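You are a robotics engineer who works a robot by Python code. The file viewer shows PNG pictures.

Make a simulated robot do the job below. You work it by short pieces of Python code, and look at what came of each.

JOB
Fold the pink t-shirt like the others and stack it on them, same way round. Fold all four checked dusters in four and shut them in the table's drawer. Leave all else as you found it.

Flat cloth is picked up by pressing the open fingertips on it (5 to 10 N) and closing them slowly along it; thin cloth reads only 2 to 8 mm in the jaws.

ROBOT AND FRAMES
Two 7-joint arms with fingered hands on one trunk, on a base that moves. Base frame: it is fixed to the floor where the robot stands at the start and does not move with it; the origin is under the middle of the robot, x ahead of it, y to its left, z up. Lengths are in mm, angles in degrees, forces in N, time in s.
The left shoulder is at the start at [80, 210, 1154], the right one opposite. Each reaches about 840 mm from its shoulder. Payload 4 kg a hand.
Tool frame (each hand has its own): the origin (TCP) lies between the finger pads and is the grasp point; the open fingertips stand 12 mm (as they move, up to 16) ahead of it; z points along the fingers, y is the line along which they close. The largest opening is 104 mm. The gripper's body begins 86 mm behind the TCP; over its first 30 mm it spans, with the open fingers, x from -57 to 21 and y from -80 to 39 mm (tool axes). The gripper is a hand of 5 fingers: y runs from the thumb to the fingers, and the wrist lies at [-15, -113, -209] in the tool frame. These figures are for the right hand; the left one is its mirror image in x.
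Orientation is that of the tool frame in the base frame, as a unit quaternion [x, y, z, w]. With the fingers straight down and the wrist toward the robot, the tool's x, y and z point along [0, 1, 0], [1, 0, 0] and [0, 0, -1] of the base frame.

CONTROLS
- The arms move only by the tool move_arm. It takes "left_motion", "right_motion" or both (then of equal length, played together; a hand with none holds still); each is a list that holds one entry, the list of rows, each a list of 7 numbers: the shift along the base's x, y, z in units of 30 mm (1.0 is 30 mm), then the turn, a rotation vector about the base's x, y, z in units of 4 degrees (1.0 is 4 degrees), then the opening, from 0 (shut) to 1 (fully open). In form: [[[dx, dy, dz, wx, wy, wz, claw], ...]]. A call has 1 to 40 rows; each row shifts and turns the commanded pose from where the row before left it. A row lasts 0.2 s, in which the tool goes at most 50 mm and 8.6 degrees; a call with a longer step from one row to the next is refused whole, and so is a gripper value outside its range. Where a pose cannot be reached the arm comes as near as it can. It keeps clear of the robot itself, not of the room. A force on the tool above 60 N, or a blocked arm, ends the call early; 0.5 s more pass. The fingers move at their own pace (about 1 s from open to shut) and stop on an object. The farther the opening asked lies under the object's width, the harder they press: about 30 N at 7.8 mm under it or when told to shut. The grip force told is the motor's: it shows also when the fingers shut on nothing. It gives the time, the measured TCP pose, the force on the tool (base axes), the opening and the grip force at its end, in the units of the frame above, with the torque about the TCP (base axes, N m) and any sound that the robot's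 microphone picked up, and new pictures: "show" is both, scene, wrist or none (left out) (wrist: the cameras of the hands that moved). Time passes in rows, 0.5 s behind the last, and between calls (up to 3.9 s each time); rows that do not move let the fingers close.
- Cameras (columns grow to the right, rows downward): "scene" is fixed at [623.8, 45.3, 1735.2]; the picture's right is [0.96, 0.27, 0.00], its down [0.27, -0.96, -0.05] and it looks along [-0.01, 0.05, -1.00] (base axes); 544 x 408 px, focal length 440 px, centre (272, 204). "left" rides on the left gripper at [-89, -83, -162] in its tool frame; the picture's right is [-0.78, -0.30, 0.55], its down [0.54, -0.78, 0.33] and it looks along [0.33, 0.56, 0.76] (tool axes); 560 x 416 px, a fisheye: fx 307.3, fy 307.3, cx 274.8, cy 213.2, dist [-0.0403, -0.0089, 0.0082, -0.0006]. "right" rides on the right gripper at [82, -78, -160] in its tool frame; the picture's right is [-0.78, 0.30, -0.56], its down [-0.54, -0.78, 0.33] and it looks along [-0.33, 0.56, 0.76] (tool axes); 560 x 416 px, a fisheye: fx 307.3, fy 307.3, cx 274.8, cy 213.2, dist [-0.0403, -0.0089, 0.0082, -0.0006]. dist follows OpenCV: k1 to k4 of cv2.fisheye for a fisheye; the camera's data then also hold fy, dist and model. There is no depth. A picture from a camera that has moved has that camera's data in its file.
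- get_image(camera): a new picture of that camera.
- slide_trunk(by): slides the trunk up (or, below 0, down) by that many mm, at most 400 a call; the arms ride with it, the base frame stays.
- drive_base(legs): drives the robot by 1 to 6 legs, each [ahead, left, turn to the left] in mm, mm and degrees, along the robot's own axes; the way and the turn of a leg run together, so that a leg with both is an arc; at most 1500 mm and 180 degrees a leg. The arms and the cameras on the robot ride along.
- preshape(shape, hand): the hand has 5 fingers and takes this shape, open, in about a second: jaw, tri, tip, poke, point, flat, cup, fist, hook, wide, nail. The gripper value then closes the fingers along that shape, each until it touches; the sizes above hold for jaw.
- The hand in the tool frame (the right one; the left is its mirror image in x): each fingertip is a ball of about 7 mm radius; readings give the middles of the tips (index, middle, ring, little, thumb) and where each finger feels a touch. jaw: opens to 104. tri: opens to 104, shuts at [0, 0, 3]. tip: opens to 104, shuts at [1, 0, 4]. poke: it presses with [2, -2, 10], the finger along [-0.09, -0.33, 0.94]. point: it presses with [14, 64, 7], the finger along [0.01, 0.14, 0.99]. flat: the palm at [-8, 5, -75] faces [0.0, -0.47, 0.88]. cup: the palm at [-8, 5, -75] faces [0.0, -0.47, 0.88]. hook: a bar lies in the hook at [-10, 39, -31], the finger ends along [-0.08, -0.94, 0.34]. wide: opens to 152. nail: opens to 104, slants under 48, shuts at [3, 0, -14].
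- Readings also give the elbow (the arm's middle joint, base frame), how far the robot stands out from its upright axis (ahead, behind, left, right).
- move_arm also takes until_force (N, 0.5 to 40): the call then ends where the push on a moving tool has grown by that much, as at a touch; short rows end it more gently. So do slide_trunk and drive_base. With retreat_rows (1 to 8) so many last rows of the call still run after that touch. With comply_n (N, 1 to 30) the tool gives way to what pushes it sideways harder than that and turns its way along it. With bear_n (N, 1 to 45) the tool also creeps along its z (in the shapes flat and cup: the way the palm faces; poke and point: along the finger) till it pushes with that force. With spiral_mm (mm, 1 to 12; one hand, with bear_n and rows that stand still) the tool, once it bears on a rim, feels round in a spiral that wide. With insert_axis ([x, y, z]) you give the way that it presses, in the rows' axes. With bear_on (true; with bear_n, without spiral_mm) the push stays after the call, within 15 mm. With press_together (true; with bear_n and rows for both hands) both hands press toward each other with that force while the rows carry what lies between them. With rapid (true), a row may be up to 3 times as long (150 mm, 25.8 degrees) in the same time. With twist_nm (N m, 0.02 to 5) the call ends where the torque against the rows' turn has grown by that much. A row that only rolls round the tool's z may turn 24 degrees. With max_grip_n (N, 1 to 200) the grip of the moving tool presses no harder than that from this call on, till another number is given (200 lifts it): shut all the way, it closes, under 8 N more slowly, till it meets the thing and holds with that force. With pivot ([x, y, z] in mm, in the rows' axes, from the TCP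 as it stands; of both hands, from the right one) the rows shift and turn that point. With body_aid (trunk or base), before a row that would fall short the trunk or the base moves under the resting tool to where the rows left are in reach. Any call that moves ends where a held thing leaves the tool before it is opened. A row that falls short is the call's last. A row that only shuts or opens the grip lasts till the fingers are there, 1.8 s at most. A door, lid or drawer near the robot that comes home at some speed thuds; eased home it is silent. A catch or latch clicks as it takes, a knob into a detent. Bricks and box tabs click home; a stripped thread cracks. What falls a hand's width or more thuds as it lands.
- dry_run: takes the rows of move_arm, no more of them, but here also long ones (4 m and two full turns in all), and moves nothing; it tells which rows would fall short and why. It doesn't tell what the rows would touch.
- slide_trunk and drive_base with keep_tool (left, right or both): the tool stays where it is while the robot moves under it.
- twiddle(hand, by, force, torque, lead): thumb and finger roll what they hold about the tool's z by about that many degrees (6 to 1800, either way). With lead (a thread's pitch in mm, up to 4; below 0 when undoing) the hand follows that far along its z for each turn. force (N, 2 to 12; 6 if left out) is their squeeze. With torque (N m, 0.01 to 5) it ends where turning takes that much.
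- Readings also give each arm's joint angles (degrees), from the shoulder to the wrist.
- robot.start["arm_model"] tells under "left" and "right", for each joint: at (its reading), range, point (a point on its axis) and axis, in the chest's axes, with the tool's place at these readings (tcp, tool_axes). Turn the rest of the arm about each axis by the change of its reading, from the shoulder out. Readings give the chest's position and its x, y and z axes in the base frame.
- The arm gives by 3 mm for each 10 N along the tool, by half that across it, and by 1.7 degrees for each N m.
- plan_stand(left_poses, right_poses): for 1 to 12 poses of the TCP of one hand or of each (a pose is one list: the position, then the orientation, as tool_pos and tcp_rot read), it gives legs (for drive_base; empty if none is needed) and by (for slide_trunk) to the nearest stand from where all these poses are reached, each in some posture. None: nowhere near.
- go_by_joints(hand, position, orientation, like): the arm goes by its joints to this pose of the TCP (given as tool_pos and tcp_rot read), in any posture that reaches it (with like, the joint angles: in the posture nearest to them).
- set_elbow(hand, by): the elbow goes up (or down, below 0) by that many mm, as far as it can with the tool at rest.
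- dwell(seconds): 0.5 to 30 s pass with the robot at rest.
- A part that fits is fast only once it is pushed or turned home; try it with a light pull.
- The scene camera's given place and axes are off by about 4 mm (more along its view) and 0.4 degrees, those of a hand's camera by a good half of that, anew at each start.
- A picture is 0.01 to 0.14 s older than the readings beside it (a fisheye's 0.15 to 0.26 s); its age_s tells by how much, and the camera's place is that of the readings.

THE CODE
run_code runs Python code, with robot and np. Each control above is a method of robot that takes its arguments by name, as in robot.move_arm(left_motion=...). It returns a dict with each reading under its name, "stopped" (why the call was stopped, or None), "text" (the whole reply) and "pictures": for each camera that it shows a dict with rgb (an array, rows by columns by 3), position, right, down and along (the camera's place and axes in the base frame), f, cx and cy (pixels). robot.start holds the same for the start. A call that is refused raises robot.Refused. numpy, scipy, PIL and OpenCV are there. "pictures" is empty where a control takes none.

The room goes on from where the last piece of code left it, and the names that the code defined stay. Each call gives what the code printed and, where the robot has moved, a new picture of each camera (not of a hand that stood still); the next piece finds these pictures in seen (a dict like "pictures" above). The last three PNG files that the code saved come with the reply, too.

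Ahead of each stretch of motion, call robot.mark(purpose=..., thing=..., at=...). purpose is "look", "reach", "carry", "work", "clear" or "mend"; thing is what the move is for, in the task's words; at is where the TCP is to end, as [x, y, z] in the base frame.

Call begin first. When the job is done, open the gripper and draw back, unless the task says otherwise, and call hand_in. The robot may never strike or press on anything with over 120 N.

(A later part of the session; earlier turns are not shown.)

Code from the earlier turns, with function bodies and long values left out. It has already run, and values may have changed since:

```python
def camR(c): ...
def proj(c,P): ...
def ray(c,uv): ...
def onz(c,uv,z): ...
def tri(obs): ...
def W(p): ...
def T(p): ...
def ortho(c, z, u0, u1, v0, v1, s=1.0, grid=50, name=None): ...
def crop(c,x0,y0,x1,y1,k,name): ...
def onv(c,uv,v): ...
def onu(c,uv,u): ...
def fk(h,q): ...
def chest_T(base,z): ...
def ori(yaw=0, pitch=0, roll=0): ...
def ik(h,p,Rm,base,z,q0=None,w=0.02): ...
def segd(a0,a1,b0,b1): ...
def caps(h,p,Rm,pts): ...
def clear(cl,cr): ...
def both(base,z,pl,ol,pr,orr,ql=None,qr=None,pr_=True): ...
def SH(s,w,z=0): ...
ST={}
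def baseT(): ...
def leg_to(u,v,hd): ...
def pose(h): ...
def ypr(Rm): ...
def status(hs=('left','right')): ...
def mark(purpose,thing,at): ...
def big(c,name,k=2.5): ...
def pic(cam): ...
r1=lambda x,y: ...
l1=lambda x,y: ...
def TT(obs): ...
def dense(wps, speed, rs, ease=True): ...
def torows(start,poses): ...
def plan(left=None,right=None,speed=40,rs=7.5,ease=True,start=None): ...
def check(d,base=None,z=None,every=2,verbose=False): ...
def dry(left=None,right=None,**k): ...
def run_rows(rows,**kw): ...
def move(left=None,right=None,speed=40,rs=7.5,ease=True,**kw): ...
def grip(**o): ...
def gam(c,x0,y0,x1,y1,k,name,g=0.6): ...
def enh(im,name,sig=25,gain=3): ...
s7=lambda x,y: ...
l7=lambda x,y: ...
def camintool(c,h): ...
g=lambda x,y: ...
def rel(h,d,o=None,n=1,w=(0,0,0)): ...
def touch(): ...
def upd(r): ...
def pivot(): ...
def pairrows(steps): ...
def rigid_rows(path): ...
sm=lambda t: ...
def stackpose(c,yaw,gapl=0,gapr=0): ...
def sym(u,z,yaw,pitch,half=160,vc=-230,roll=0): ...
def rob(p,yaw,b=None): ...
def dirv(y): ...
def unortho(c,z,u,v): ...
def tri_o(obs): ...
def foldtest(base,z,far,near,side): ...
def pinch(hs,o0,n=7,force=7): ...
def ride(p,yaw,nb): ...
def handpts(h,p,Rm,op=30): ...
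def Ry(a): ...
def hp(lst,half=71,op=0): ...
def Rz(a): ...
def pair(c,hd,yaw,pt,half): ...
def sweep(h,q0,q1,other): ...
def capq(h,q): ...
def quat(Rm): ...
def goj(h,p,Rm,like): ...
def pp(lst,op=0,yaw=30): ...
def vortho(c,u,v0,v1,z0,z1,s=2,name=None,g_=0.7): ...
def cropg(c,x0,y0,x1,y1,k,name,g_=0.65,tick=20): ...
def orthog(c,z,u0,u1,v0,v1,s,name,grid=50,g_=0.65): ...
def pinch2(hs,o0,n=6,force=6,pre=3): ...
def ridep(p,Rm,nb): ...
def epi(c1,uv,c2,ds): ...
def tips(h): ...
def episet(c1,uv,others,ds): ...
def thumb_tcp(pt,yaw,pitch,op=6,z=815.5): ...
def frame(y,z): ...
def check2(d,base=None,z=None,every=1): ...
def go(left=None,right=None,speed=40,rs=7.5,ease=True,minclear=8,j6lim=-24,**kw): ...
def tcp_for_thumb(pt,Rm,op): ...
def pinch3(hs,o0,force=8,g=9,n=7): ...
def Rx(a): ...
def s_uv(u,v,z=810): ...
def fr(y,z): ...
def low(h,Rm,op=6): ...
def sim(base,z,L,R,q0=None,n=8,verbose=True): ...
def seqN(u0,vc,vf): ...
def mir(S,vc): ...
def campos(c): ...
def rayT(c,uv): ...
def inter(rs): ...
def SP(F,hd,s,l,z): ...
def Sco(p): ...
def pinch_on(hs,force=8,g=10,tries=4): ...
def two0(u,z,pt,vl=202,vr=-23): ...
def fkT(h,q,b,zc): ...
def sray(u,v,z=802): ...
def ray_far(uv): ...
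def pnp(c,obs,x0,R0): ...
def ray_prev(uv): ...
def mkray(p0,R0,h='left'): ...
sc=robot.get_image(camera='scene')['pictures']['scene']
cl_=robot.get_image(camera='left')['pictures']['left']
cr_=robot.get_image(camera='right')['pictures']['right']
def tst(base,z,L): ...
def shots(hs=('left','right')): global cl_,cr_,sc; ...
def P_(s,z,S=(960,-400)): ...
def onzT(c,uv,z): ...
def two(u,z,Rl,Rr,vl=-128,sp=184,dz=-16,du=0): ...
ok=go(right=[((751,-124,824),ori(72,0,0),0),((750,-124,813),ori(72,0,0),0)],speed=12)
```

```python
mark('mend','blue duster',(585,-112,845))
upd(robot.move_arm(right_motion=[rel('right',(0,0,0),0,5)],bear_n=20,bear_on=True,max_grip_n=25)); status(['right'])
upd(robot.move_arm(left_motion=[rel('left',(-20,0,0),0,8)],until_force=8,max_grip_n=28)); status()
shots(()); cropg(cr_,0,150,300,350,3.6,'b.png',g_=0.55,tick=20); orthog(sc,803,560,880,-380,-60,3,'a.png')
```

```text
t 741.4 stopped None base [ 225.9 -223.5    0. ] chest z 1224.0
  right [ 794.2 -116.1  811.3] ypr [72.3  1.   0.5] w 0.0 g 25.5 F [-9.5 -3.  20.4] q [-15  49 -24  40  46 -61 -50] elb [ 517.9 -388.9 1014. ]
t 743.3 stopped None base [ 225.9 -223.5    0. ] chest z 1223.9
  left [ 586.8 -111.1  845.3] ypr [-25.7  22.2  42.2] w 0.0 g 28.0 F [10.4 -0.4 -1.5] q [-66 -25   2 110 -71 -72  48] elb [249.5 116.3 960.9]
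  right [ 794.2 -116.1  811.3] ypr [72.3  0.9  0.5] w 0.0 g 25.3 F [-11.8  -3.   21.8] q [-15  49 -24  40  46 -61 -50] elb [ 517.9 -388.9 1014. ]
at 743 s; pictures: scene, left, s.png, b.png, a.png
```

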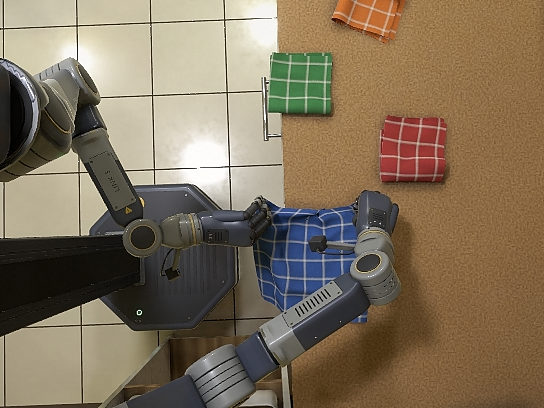

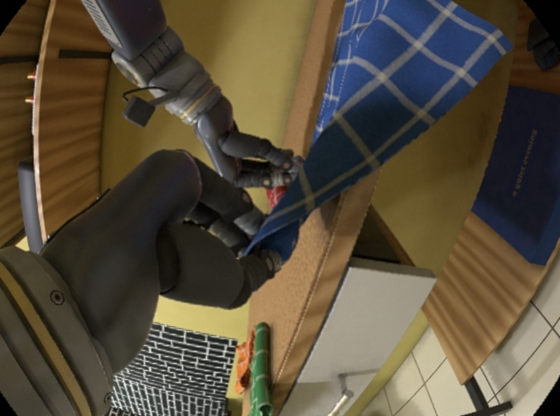

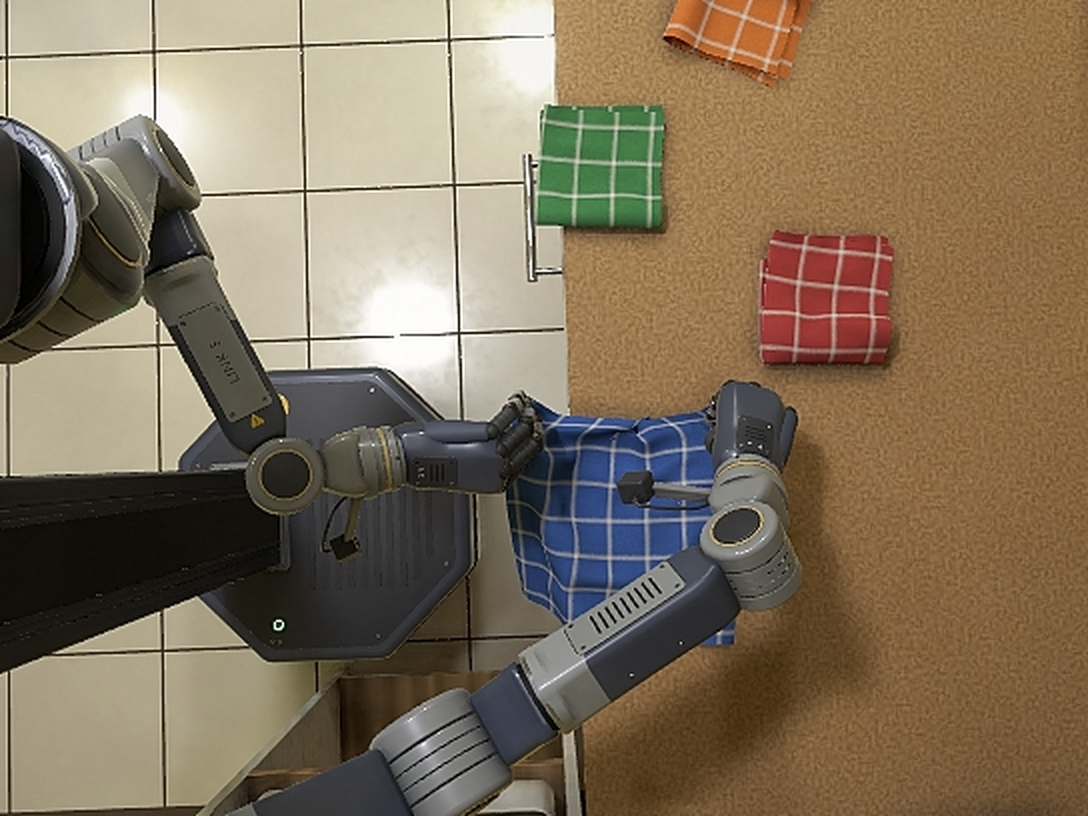

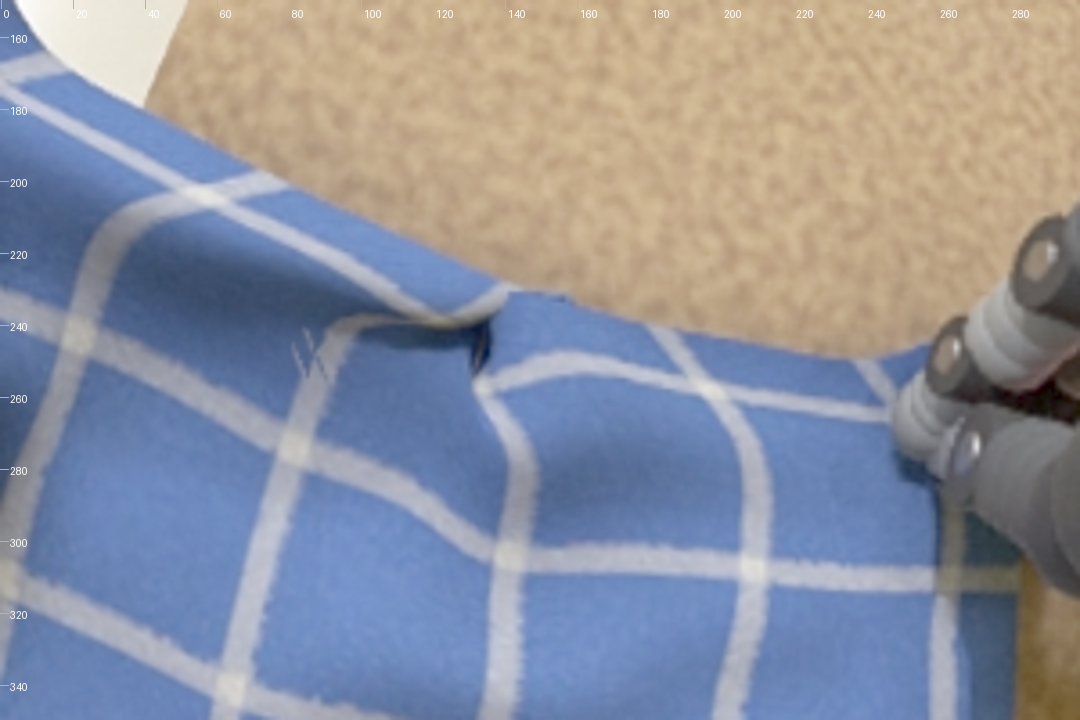

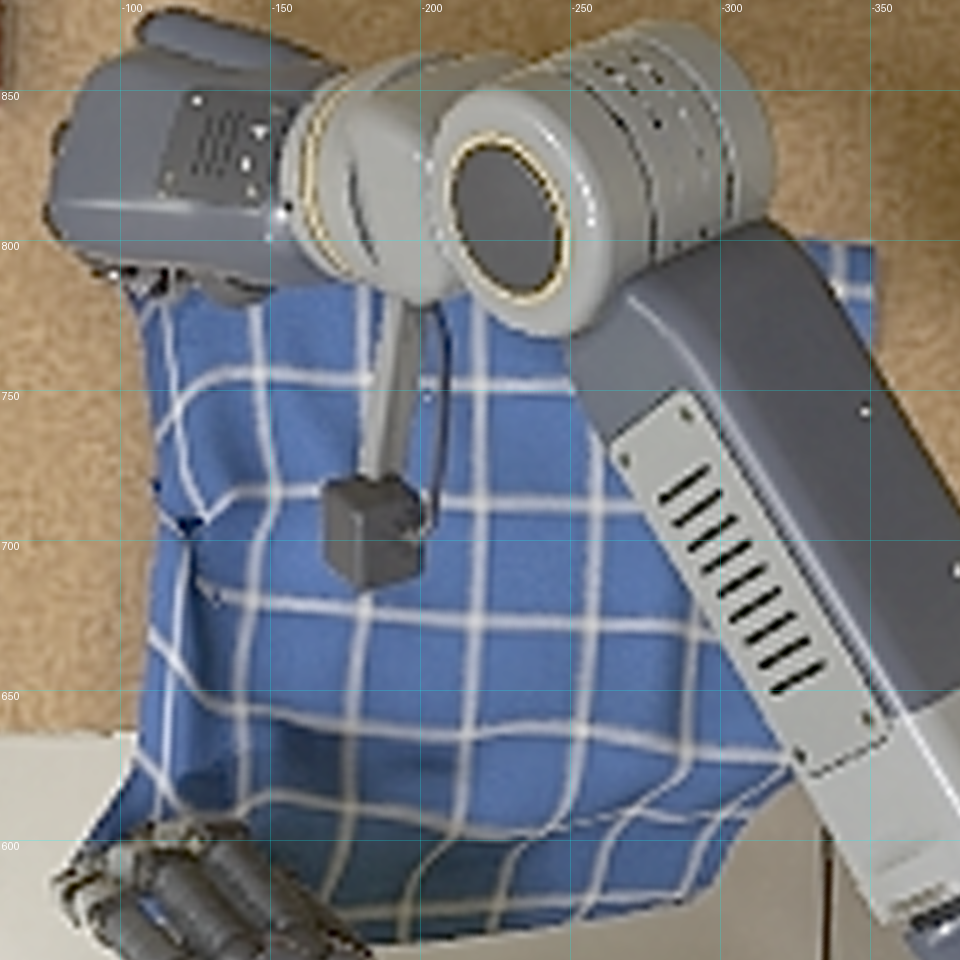

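```python
for Ll,Rr_ in [((-26,22,42),(95,0,0)),((-35,30,36),(90,0,0)),((-35,35,30),(85,0,0)),((-40,30,40),(85,0,0))]:
    print(Ll,Rr_)
    sim(baseT(),1224,[((602,-112,842),ori(*Ll))]*2,[((698,-126,813),ori(*Rr_)),((760,-124,813),ori(*Rr_))])
```

```text
(-26, 22, 42) (95, 0, 0)
0 clr 40 ('fing', 'hand') err [0, 0] top 0 um 775 [[-65, -23, 5, 108, -69, -68, 46], [-11, 40, -28, 58, 50, -76, -64]]
1 clr 47 ('fing', 'hand') err [0, 0] top 0 um 837 [[-65, -23, 5, 108, -69, -68, 46], [-14, 52, -25, 36, 55, -72, -73]]
(-35, 30, 36) (90, 0, 0)
0 clr 40 ('fing', 'hand') err [0, 0] top 0 um 765 [[-70, -35, 11, 111, -75, -52, 63], [-10, 38, -28, 61, 48, -74, -58]]
1 clr 47 ('fing', 'hand') err [0, 0] top 0 um 827 [[-70, -35, 11, 111, -75, -52, 63], [-13, 50, -25, 40, 53, -70, -67]]
(-35, 35, 30) (85, 0, 0)
0 clr 41 ('fing', 'hand') err [0, 0] top 0 um 759 [[-74, -39, 14, 110, -80, -47, 78], [-10, 36, -28, 64, 45, -73, -53]]
1 clr 48 ('fing', 'hand') err [0, 0] top 0 um 821 [[-74, -39, 14, 110, -80, -47, 78], [-13, 48, -25, 44, 50, -69, -61]]
(-40, 30, 40) (85, 0, 0)
0 clr 41 ('fing', 'hand') err [0, 0] top 0 um 759 [[-72, -36, 12, 110, -78, -51, 65], [-10, 36, -28, 64, 45, -73, -53]]
1 clr 48 ('fing', 'hand') err [0, 0] top 0 um 821 [[-72, -36, 12, 110, -78, -51, 65], [-13, 48, -25, 44, 50, -69, -61]]
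at 743 s; pictures: none, as the robot has not moved
```

```python
mark('mend','blue duster',(700,-126,835))
ok=go(left=[((606,-112,838),ori(-26,22,42),0)],speed=10,max_grip_n=24)
if ok: ok=go(right=[((785,-120,845),ori(74,0,0),0),((735,-126,858),ori(86,0,0),0),((702,-128,850),ori(92,0,0),0)],speed=25)
status(); shots(()); cropg(cr_,130,170,400,350,4,'b.png',g_=0.55,tick=20); orthog(cr_,808,630,800,-190,-70,6,'a.png',grid=20)
```

```text
rows 4 clear (69, ('hand', 'cam'), 3) j6max {'left': -67} err 0 shelf top 0 umax 635 vmin -246 zlow 1000000000 {'left': [-65, -22, 6, 107, -69, -67, 46]}
  >> left joints allow a turn about the tool's z of: [170.0, -80.0] | stops so far: 1
rows 6 clear (48, ('hand', 'hand'), 5) j6max {'right': -63} err 0 shelf top 0 umax 855 vmin -496 zlow 842 {'right': [-10, 41, -28, 63, 49, -80, -57]}
  >> right joints allow a turn about the tool's z of: [180.0, -60.0] | stops so far: 1
t 747.0 stopped None base [ 225.9 -223.5    0. ] chest z 1223.8
  left [ 604.8 -113.2  837.7] ypr [-26.3  21.9  41.8] w 0.0 g 23.8 F [-0.5  0.7  0.2] q [-65 -23   4 108 -70 -68  47] elb [249.9 107.8 956. ]
  right [ 702.9 -131.   836.6] ypr [91.6 -0.8 -0.4] w 0.0 g 25.2 F [ 0.4 -0.7 -1.8] q [-10  39 -28  65  47 -79 -57] elb [ 482.1 -415.3  979. ]
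at 747 s; pictures: scene, right, left, s.png, b.png, a.png
```

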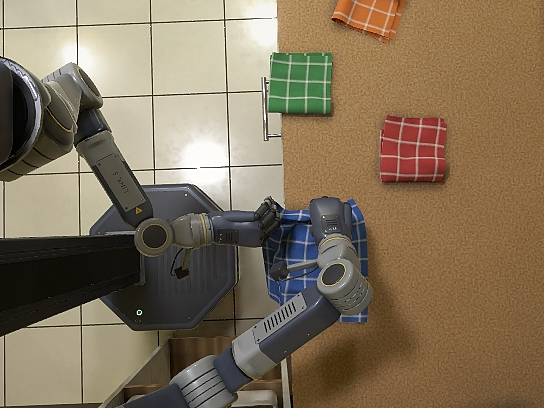

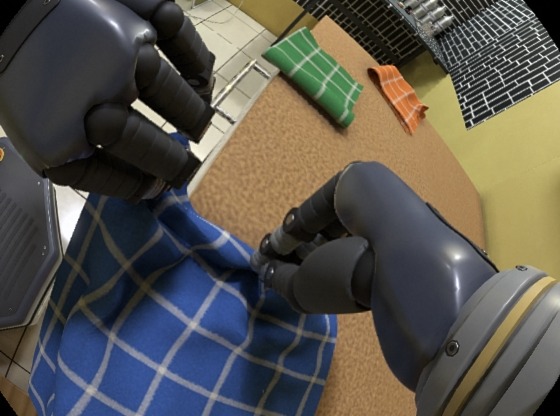

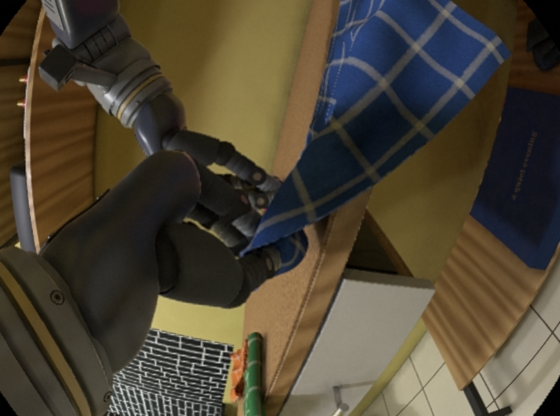

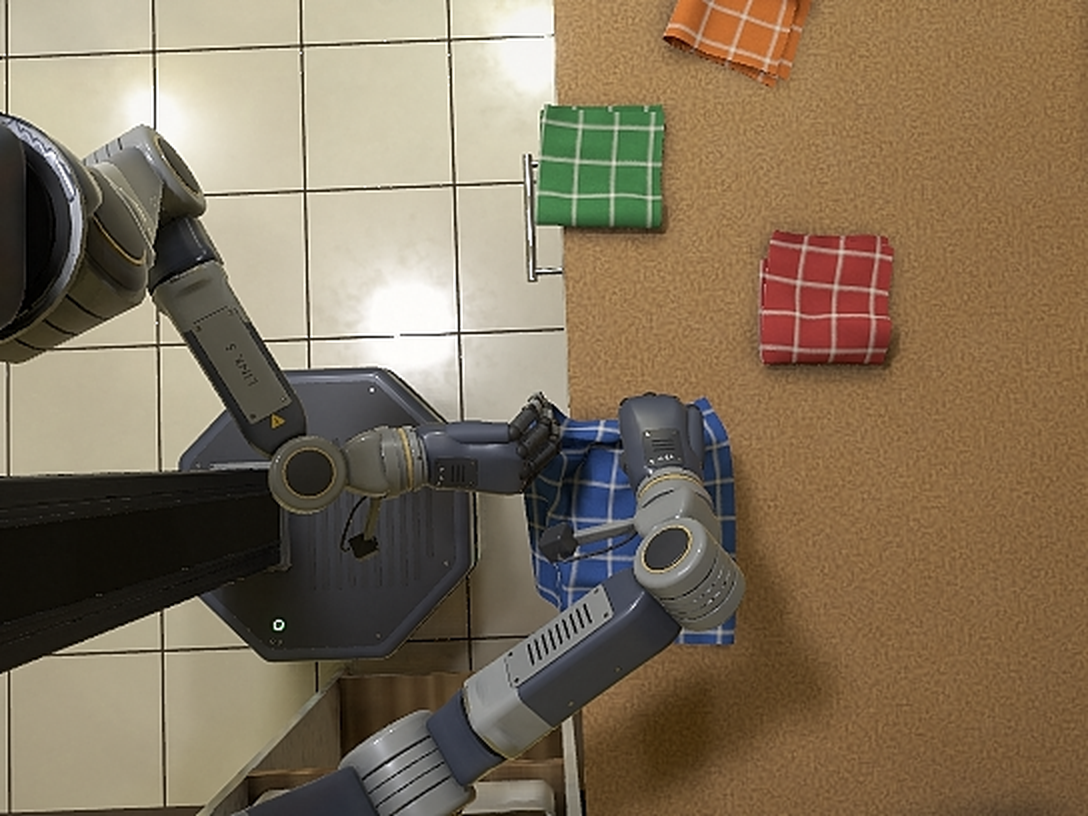

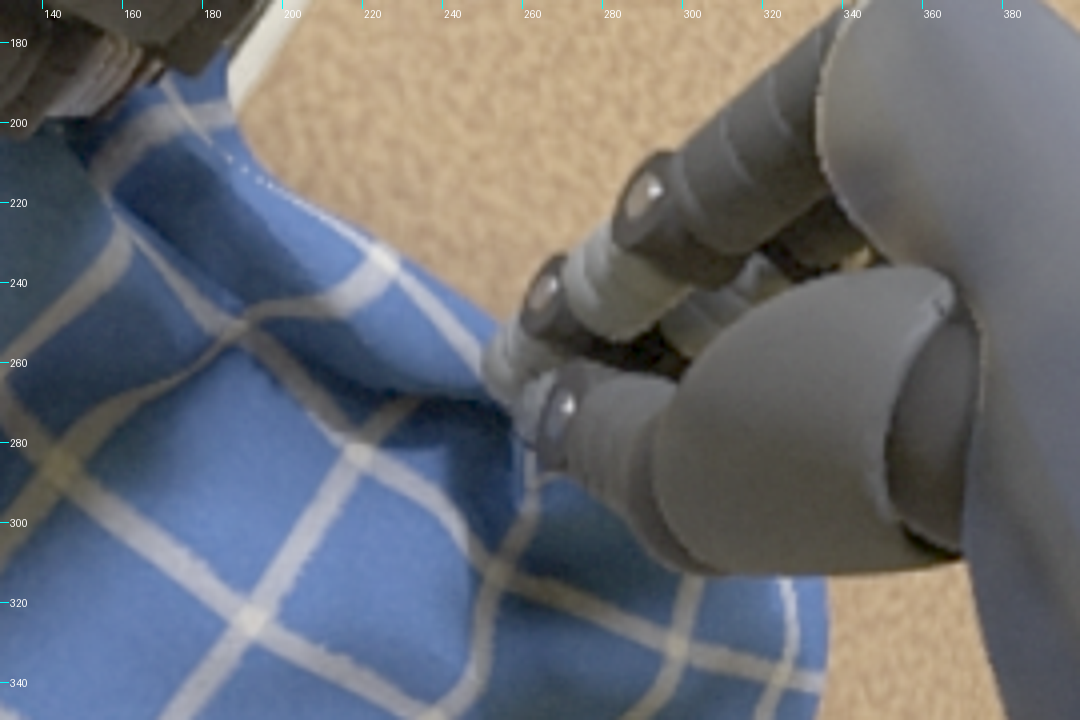

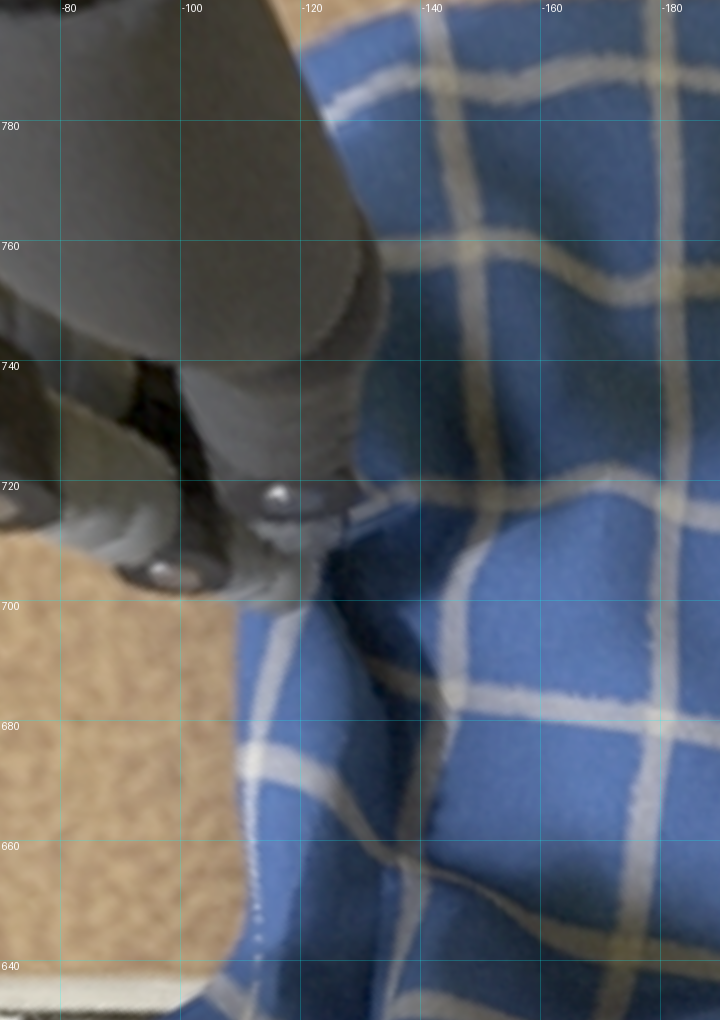

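```python
mark('mend','blue duster',(745,-125,812))
ok=go(right=[((703,-128,817),ori(91,0,0),0)],speed=8)
if ok:
    rows=rel('right',(0,0,0),0,4)+rel('right',(42,3,0),0,12)
    upd(robot.move_arm(right_motion=[rows],bear_n=14,bear_on=True)); status()
    shots(()); cropg(cr_,100,170,400,350,3.6,'b.png',g_=0.55,tick=20); orthog(cr_,808,630,820,-190,-70,5.5,'a.png',grid=20)
```

```text
rows 4 clear (45, ('fing', 'hand'), 3) j6max {'right': -75} err 0 shelf top 0 umax 772 vmin -496 zlow 832 {'right': [-10, 39, -27, 60, 48, -75, -60]}
  >> right joints allow a turn about the tool's z of: [180.0, -60.0] | stops so far: 1
t 752.2 stopped None base [ 225.9 -223.5   -0.1] chest z 1223.9
  left [ 608.9 -112.3  837.1] ypr [-26.1  22.1  42.1] w 0.0 g 24.0 F [12.4  0.2 -2.6] q [-65 -23   5 108 -70 -68  47] elb [250.2 105.6 956. ]
  right [ 740.6 -124.9  811.7] ypr [91.5  0.   0.7] w 0.0 g 25.2 F [-14.8  -4.8  12.8] q [-13  46 -26  47  52 -73 -65] elb [ 508.2 -399.5 1002. ]
at 752 s; pictures: scene, right, left, s.png, b.png, a.png
```

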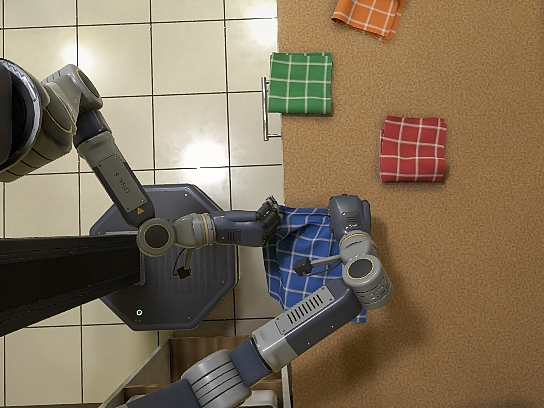

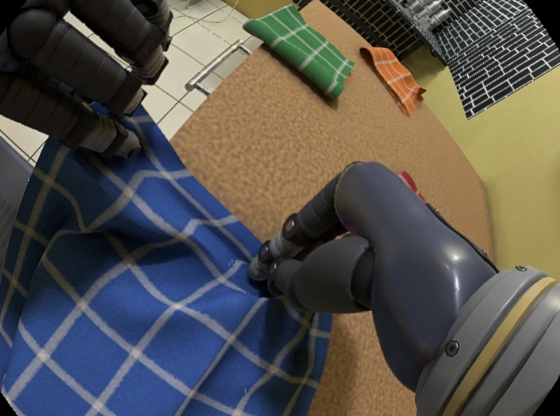

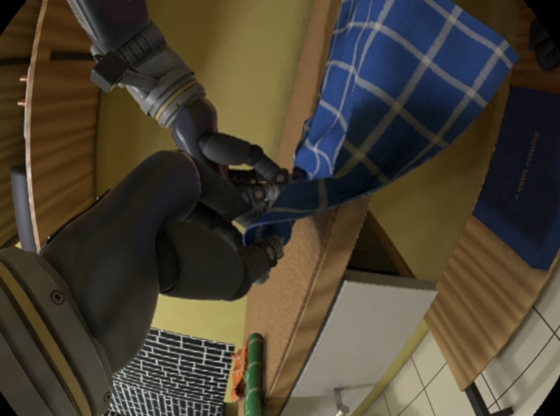

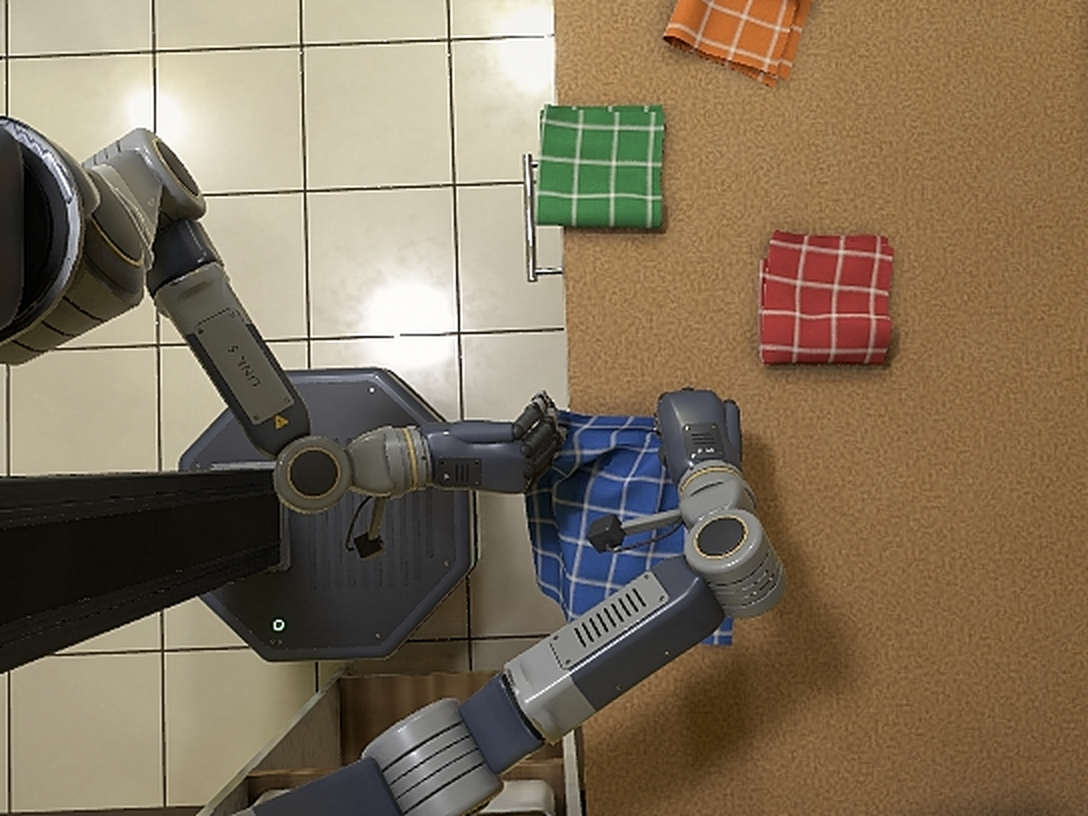

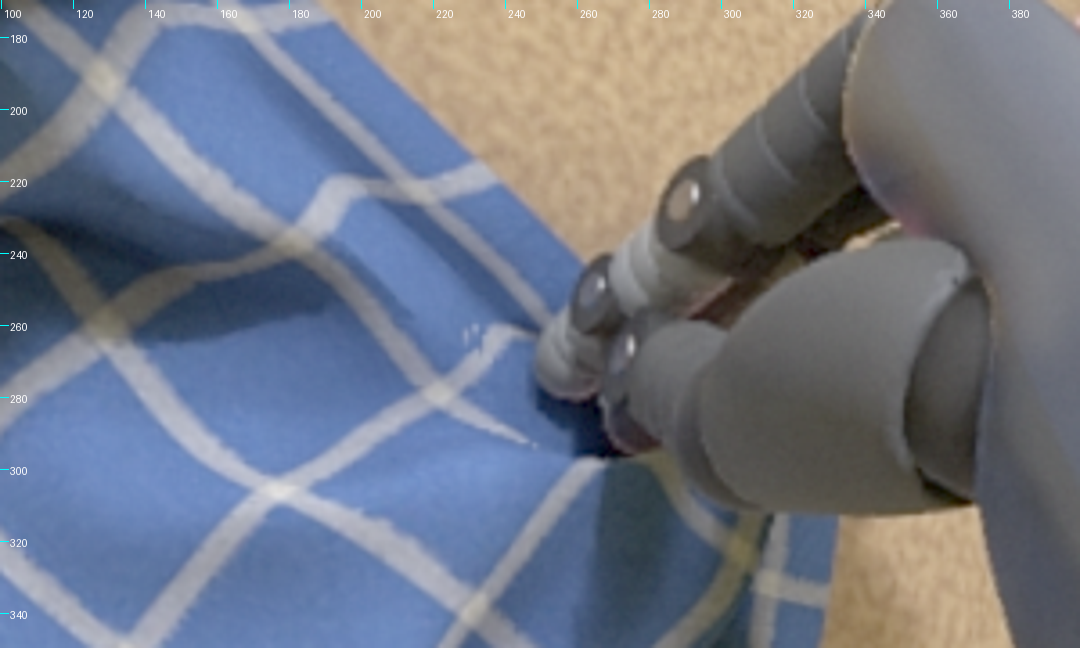

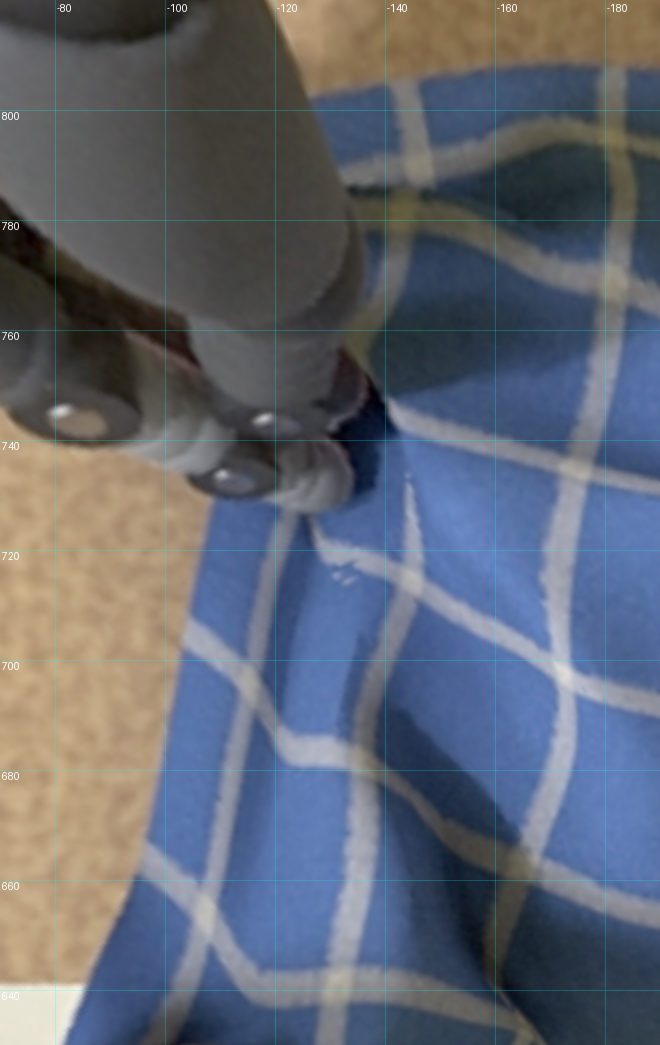

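```python
mark('mend','blue duster',(750,-128,850))
upd(robot.move_arm(right_motion=[rel('right',(-18,0,0),0,3)+rel('right',(0,0,14),0,2)+rel('right',(25,-4,26),0,3)])); status()
shots(()); cropg(cr_,100,170,400,380,3.6,'b.png',g_=0.55,tick=20); orthog(cr_,815,630,820,-190,-70,5.5,'a.png',grid=20)
```

```text
t 755.1 stopped None base [ 225.9 -223.5    0. ] chest z 1223.8
  left [ 605.2 -113.2  837.6] ypr [-26.4  21.9  41.8] w 0.0 g 23.9 F [-0.3  0.7 -1.3] q [-65 -23   4 108 -70 -68  47] elb [249.9 107.8 956. ]
  right [ 752.4 -129.1  845.9] ypr [91.2 -0.1  0.2] w 0.0 g 24.7 F [ 0.2 -2.4 -1.4] q [-12  48 -25  50  51 -77 -62] elb [ 517.1 -401.3 1010. ]
at 755 s; pictures: scene, right, left, s.png, b.png, a.png
```

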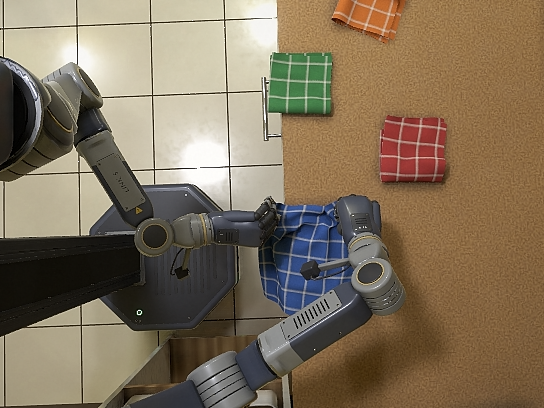

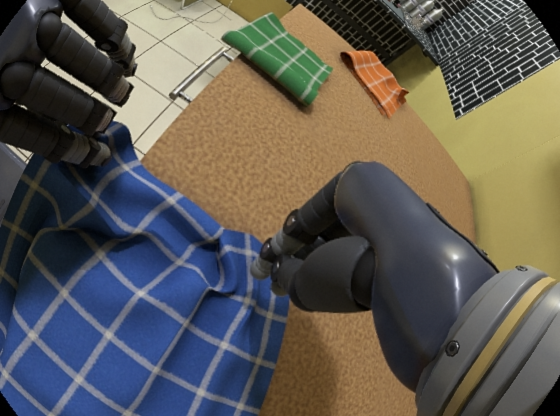

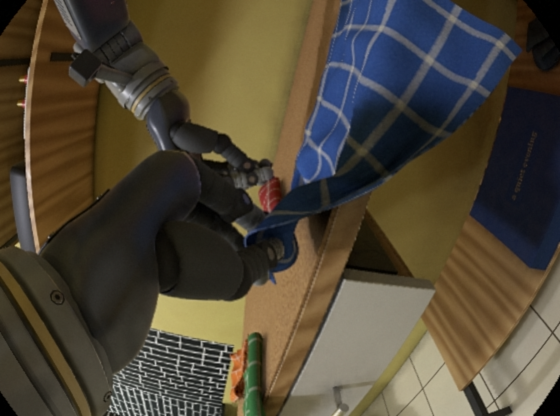

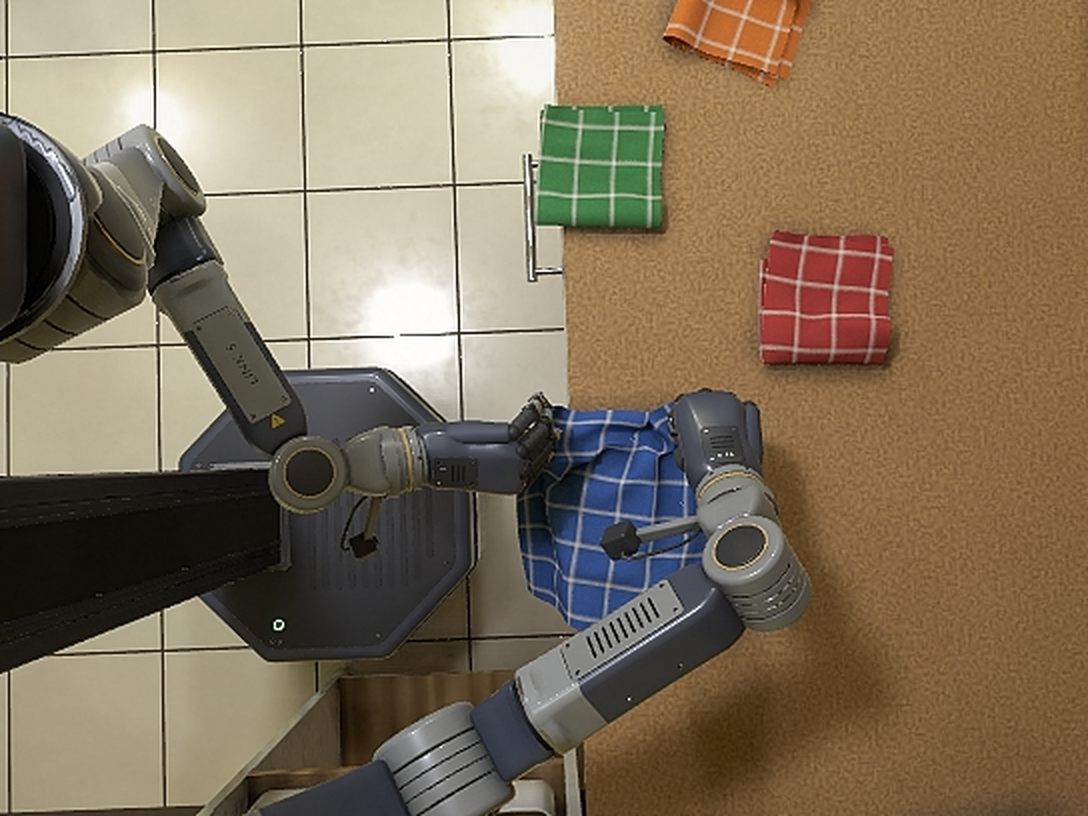

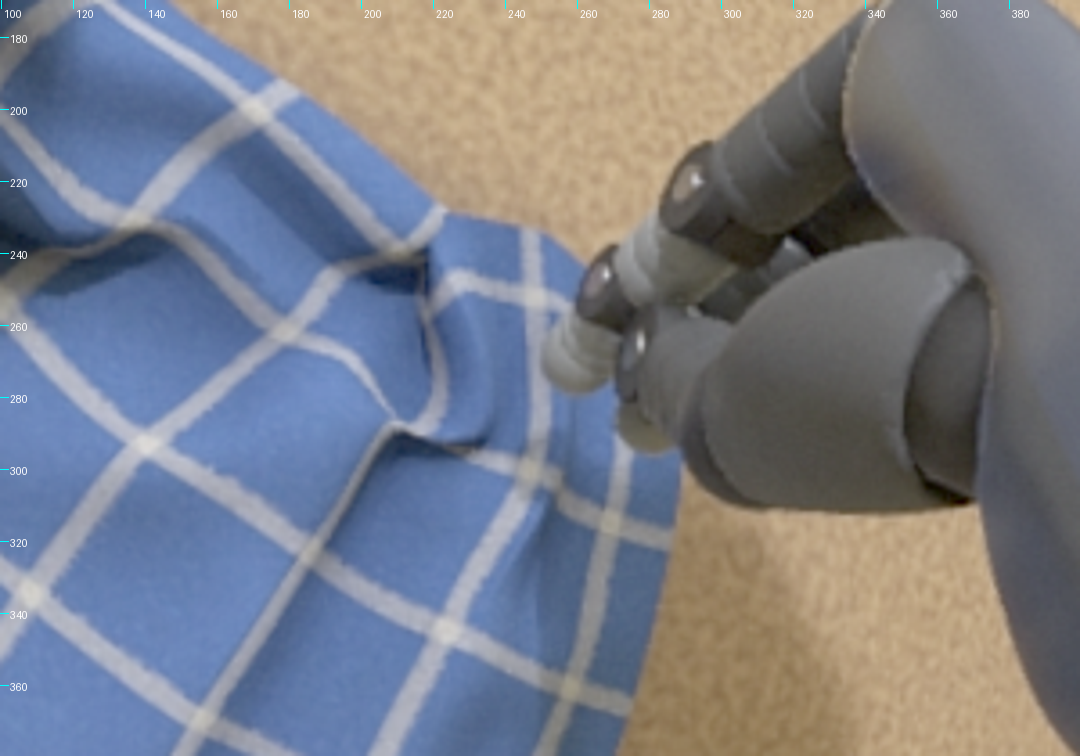

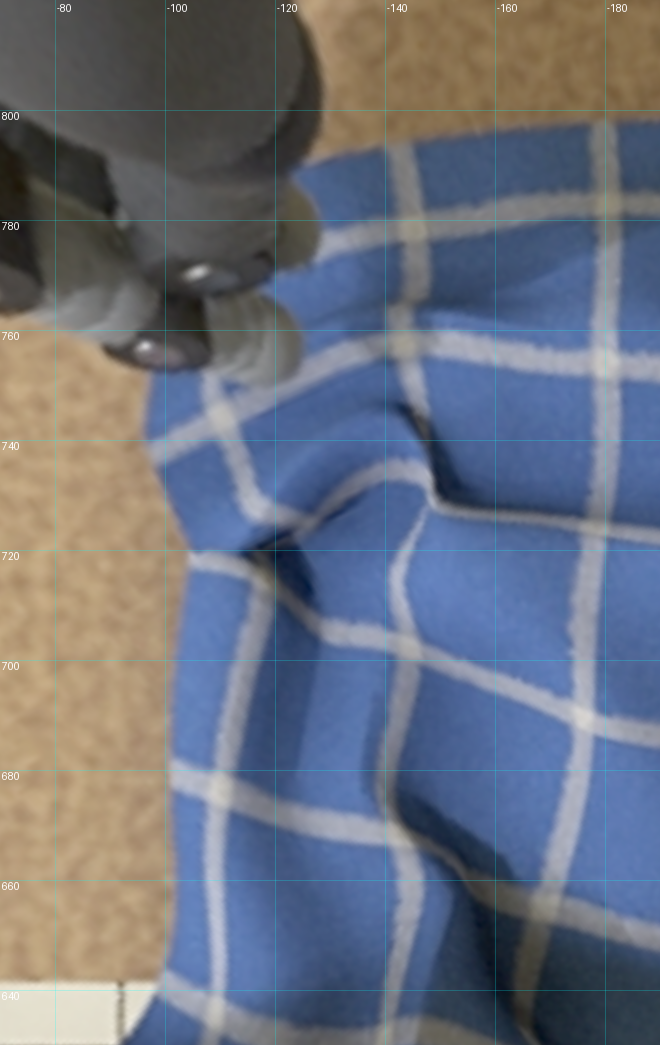

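```python
cropg(cl_,215,170,345,310,7,'c.png',g_=0.45,tick=10)
cropg(cr_,20,90,180,230,6,'b.png',g_=0.45,tick=10)
cropg(cr_,180,215,260,310,10,'a.png',g_=0.55,tick=10)
print(ST['left_fingertips'],ST['right_fingertips']); print(ST['text'][:1800])
```

```text
[[-6.4, 15.9, 7.1], [11.3, -4.4, -0.2], [28.5, -0.2, -0.3], [43.5, 1.6, -12.2], [-5.4, 6.3, -1.0]] [[7.6, -0.9, 3.3], [-10.5, -3.8, -0.7], [-27.8, 3.9, 1.1], [-43.6, 4.7, -11.7], [-0.3, 10.0, -3.0]]
Traceback (most recent call last):
  File "code281", line 4, in <module>
    print(ST['left_fingertips'],ST['right_fingertips']); print(ST['text'][:1800])
                                                               ~~^^^^^^^^
KeyError: 'text'
at 755 s; pictures: c.png, b.png, a.png
```

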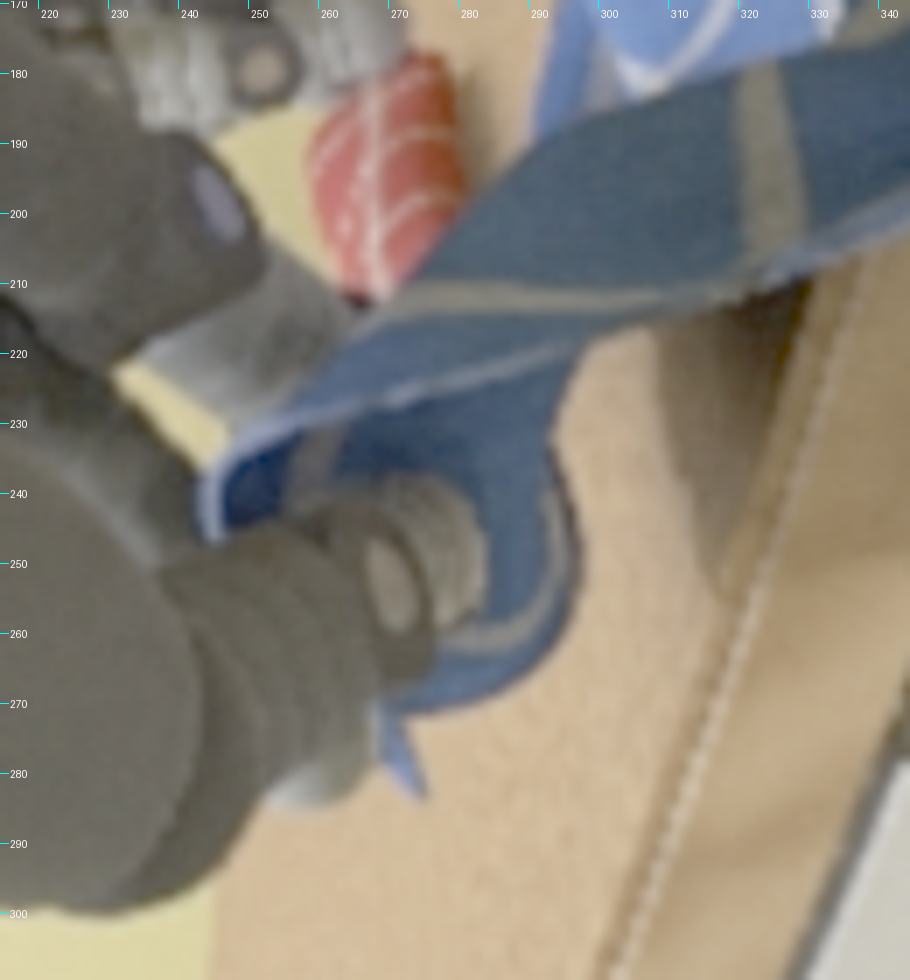

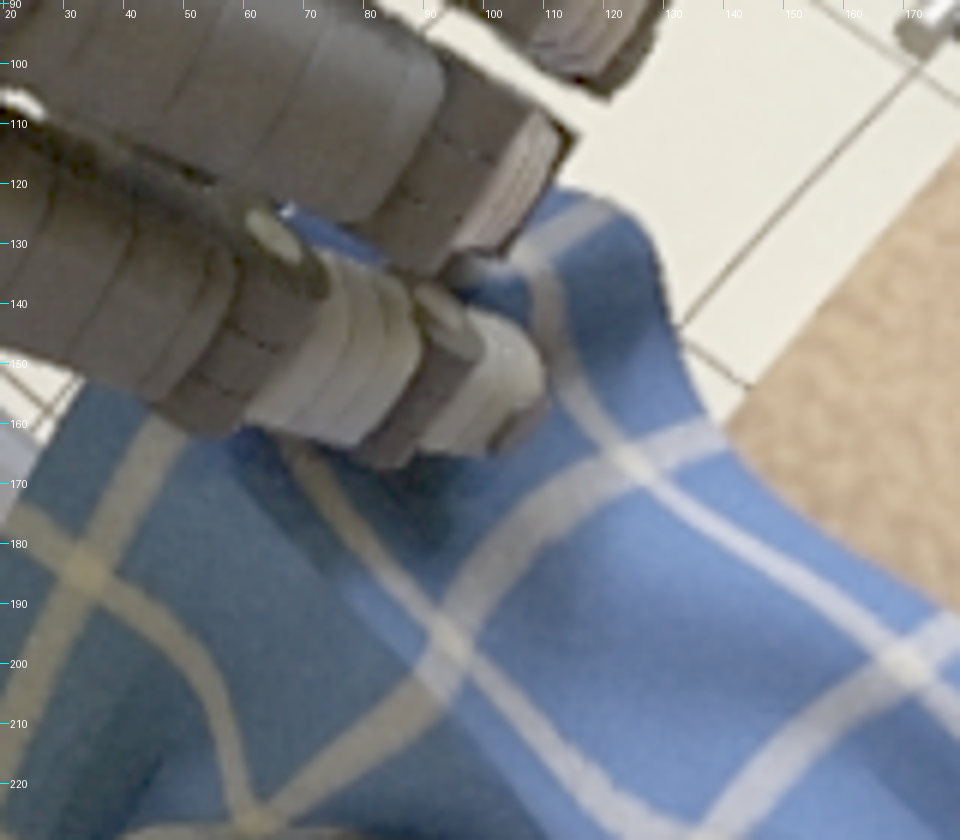

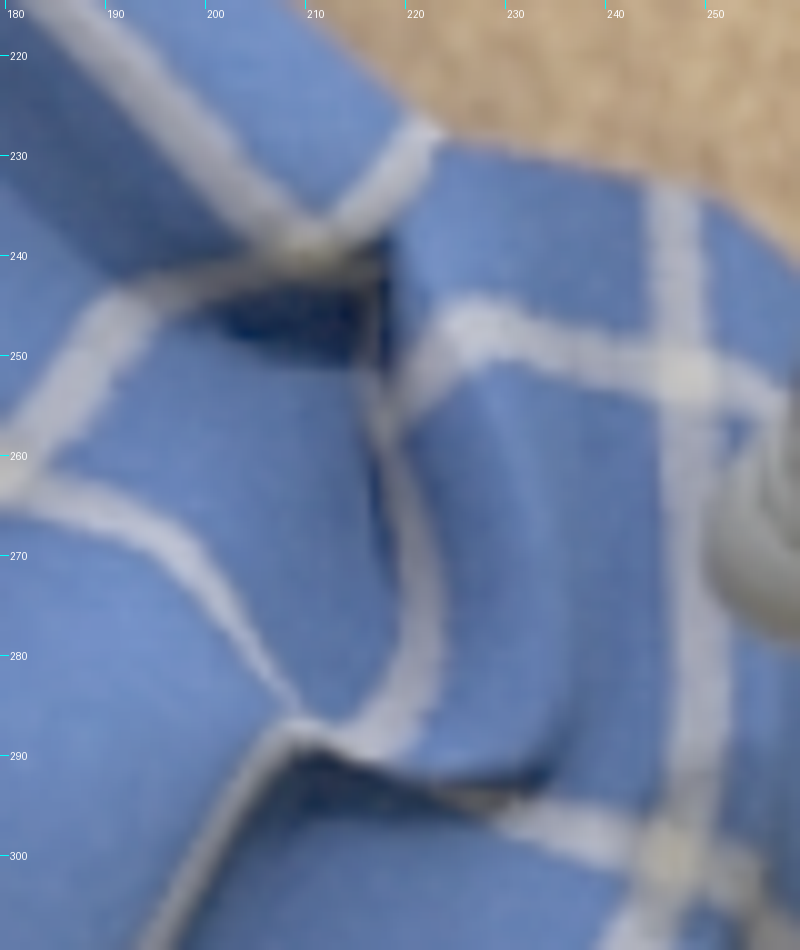

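```python
mark('mend','blue duster',(780,-112,812))
ok=go(right=[((750,-124,848),ori(91,0,0),22),((749,-120,846),ori(91,0,0),22)],speed=4,max_grip_n=9)
grip(right=[0,0,0],max_grip_n=9); print(ST['right_fingertips'])
ok=go(right=[((748,-118,816),ori(91,0,0),0)],speed=10)
if ok:
    rows=rel('right',(0,0,0),0,4)+rel('right',(34,6,0),0,10)
    upd(robot.move_arm(right_motion=[rows],bear_n=22,bear_on=True)); status()
    shots(()); cropg(cr_,100,170,400,380,3.6,'b.png',g_=0.55,tick=20); orthog(cr_,808,630,820,-190,-70,5.5,'a.png',grid=20)
```

```text
rows 4 clear (87, ('hand', 'cam'), 3) j6max {'right': -76} err 0 shelf top 0 umax 821 vmin -496 zlow 861 {'right': [-13, 49, -25, 48, 51, -76, -63]}
  >> right joints allow a turn about the tool's z of: [160.0, -40.0] | stops so far: 1
  >> right joints allow a turn about the tool's z of: [160.0, -40.0] | stops so far: 1
[[6.0, 1.0, 2.2], [-10.5, -5.4, -1.2], [-27.5, 3.6, 0.2], [-41.9, 5.5, -12.2], [-1.3, 8.8, -3.0]]
rows 5 clear (65, ('hand', 'cam'), 4) j6max {'right': -72} err 0 shelf top 0 umax 819 vmin -496 zlow 831 {'right': [-14, 48, -25, 43, 52, -72, -66]}
  >> right joints allow a turn about the tool's z of: [160.0, -30.0] | stops so far: 1
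t 761.9 stopped None base [ 225.9 -223.5    0. ] chest z 1223.9
  left [ 605.6 -112.6  838.3] ypr [-26.3  22.2  42.1] w 0.0 g 23.8 F [ 6.8 -0.1 -1.4] q [-65 -23   5 108 -70 -68  47] elb [249.6 106.8 956. ]
  right [ 776.3 -109.4  808. ] ypr [90.8  0.4  0.4] w 0.0 g 9.0 F [-17.8  -5.2  22.1] q [-18  55 -23  29  54 -68 -72] elb [ 534.8 -372.3 1037. ]
at 762 s; pictures: scene, right, s.png, b.png, a.png
```

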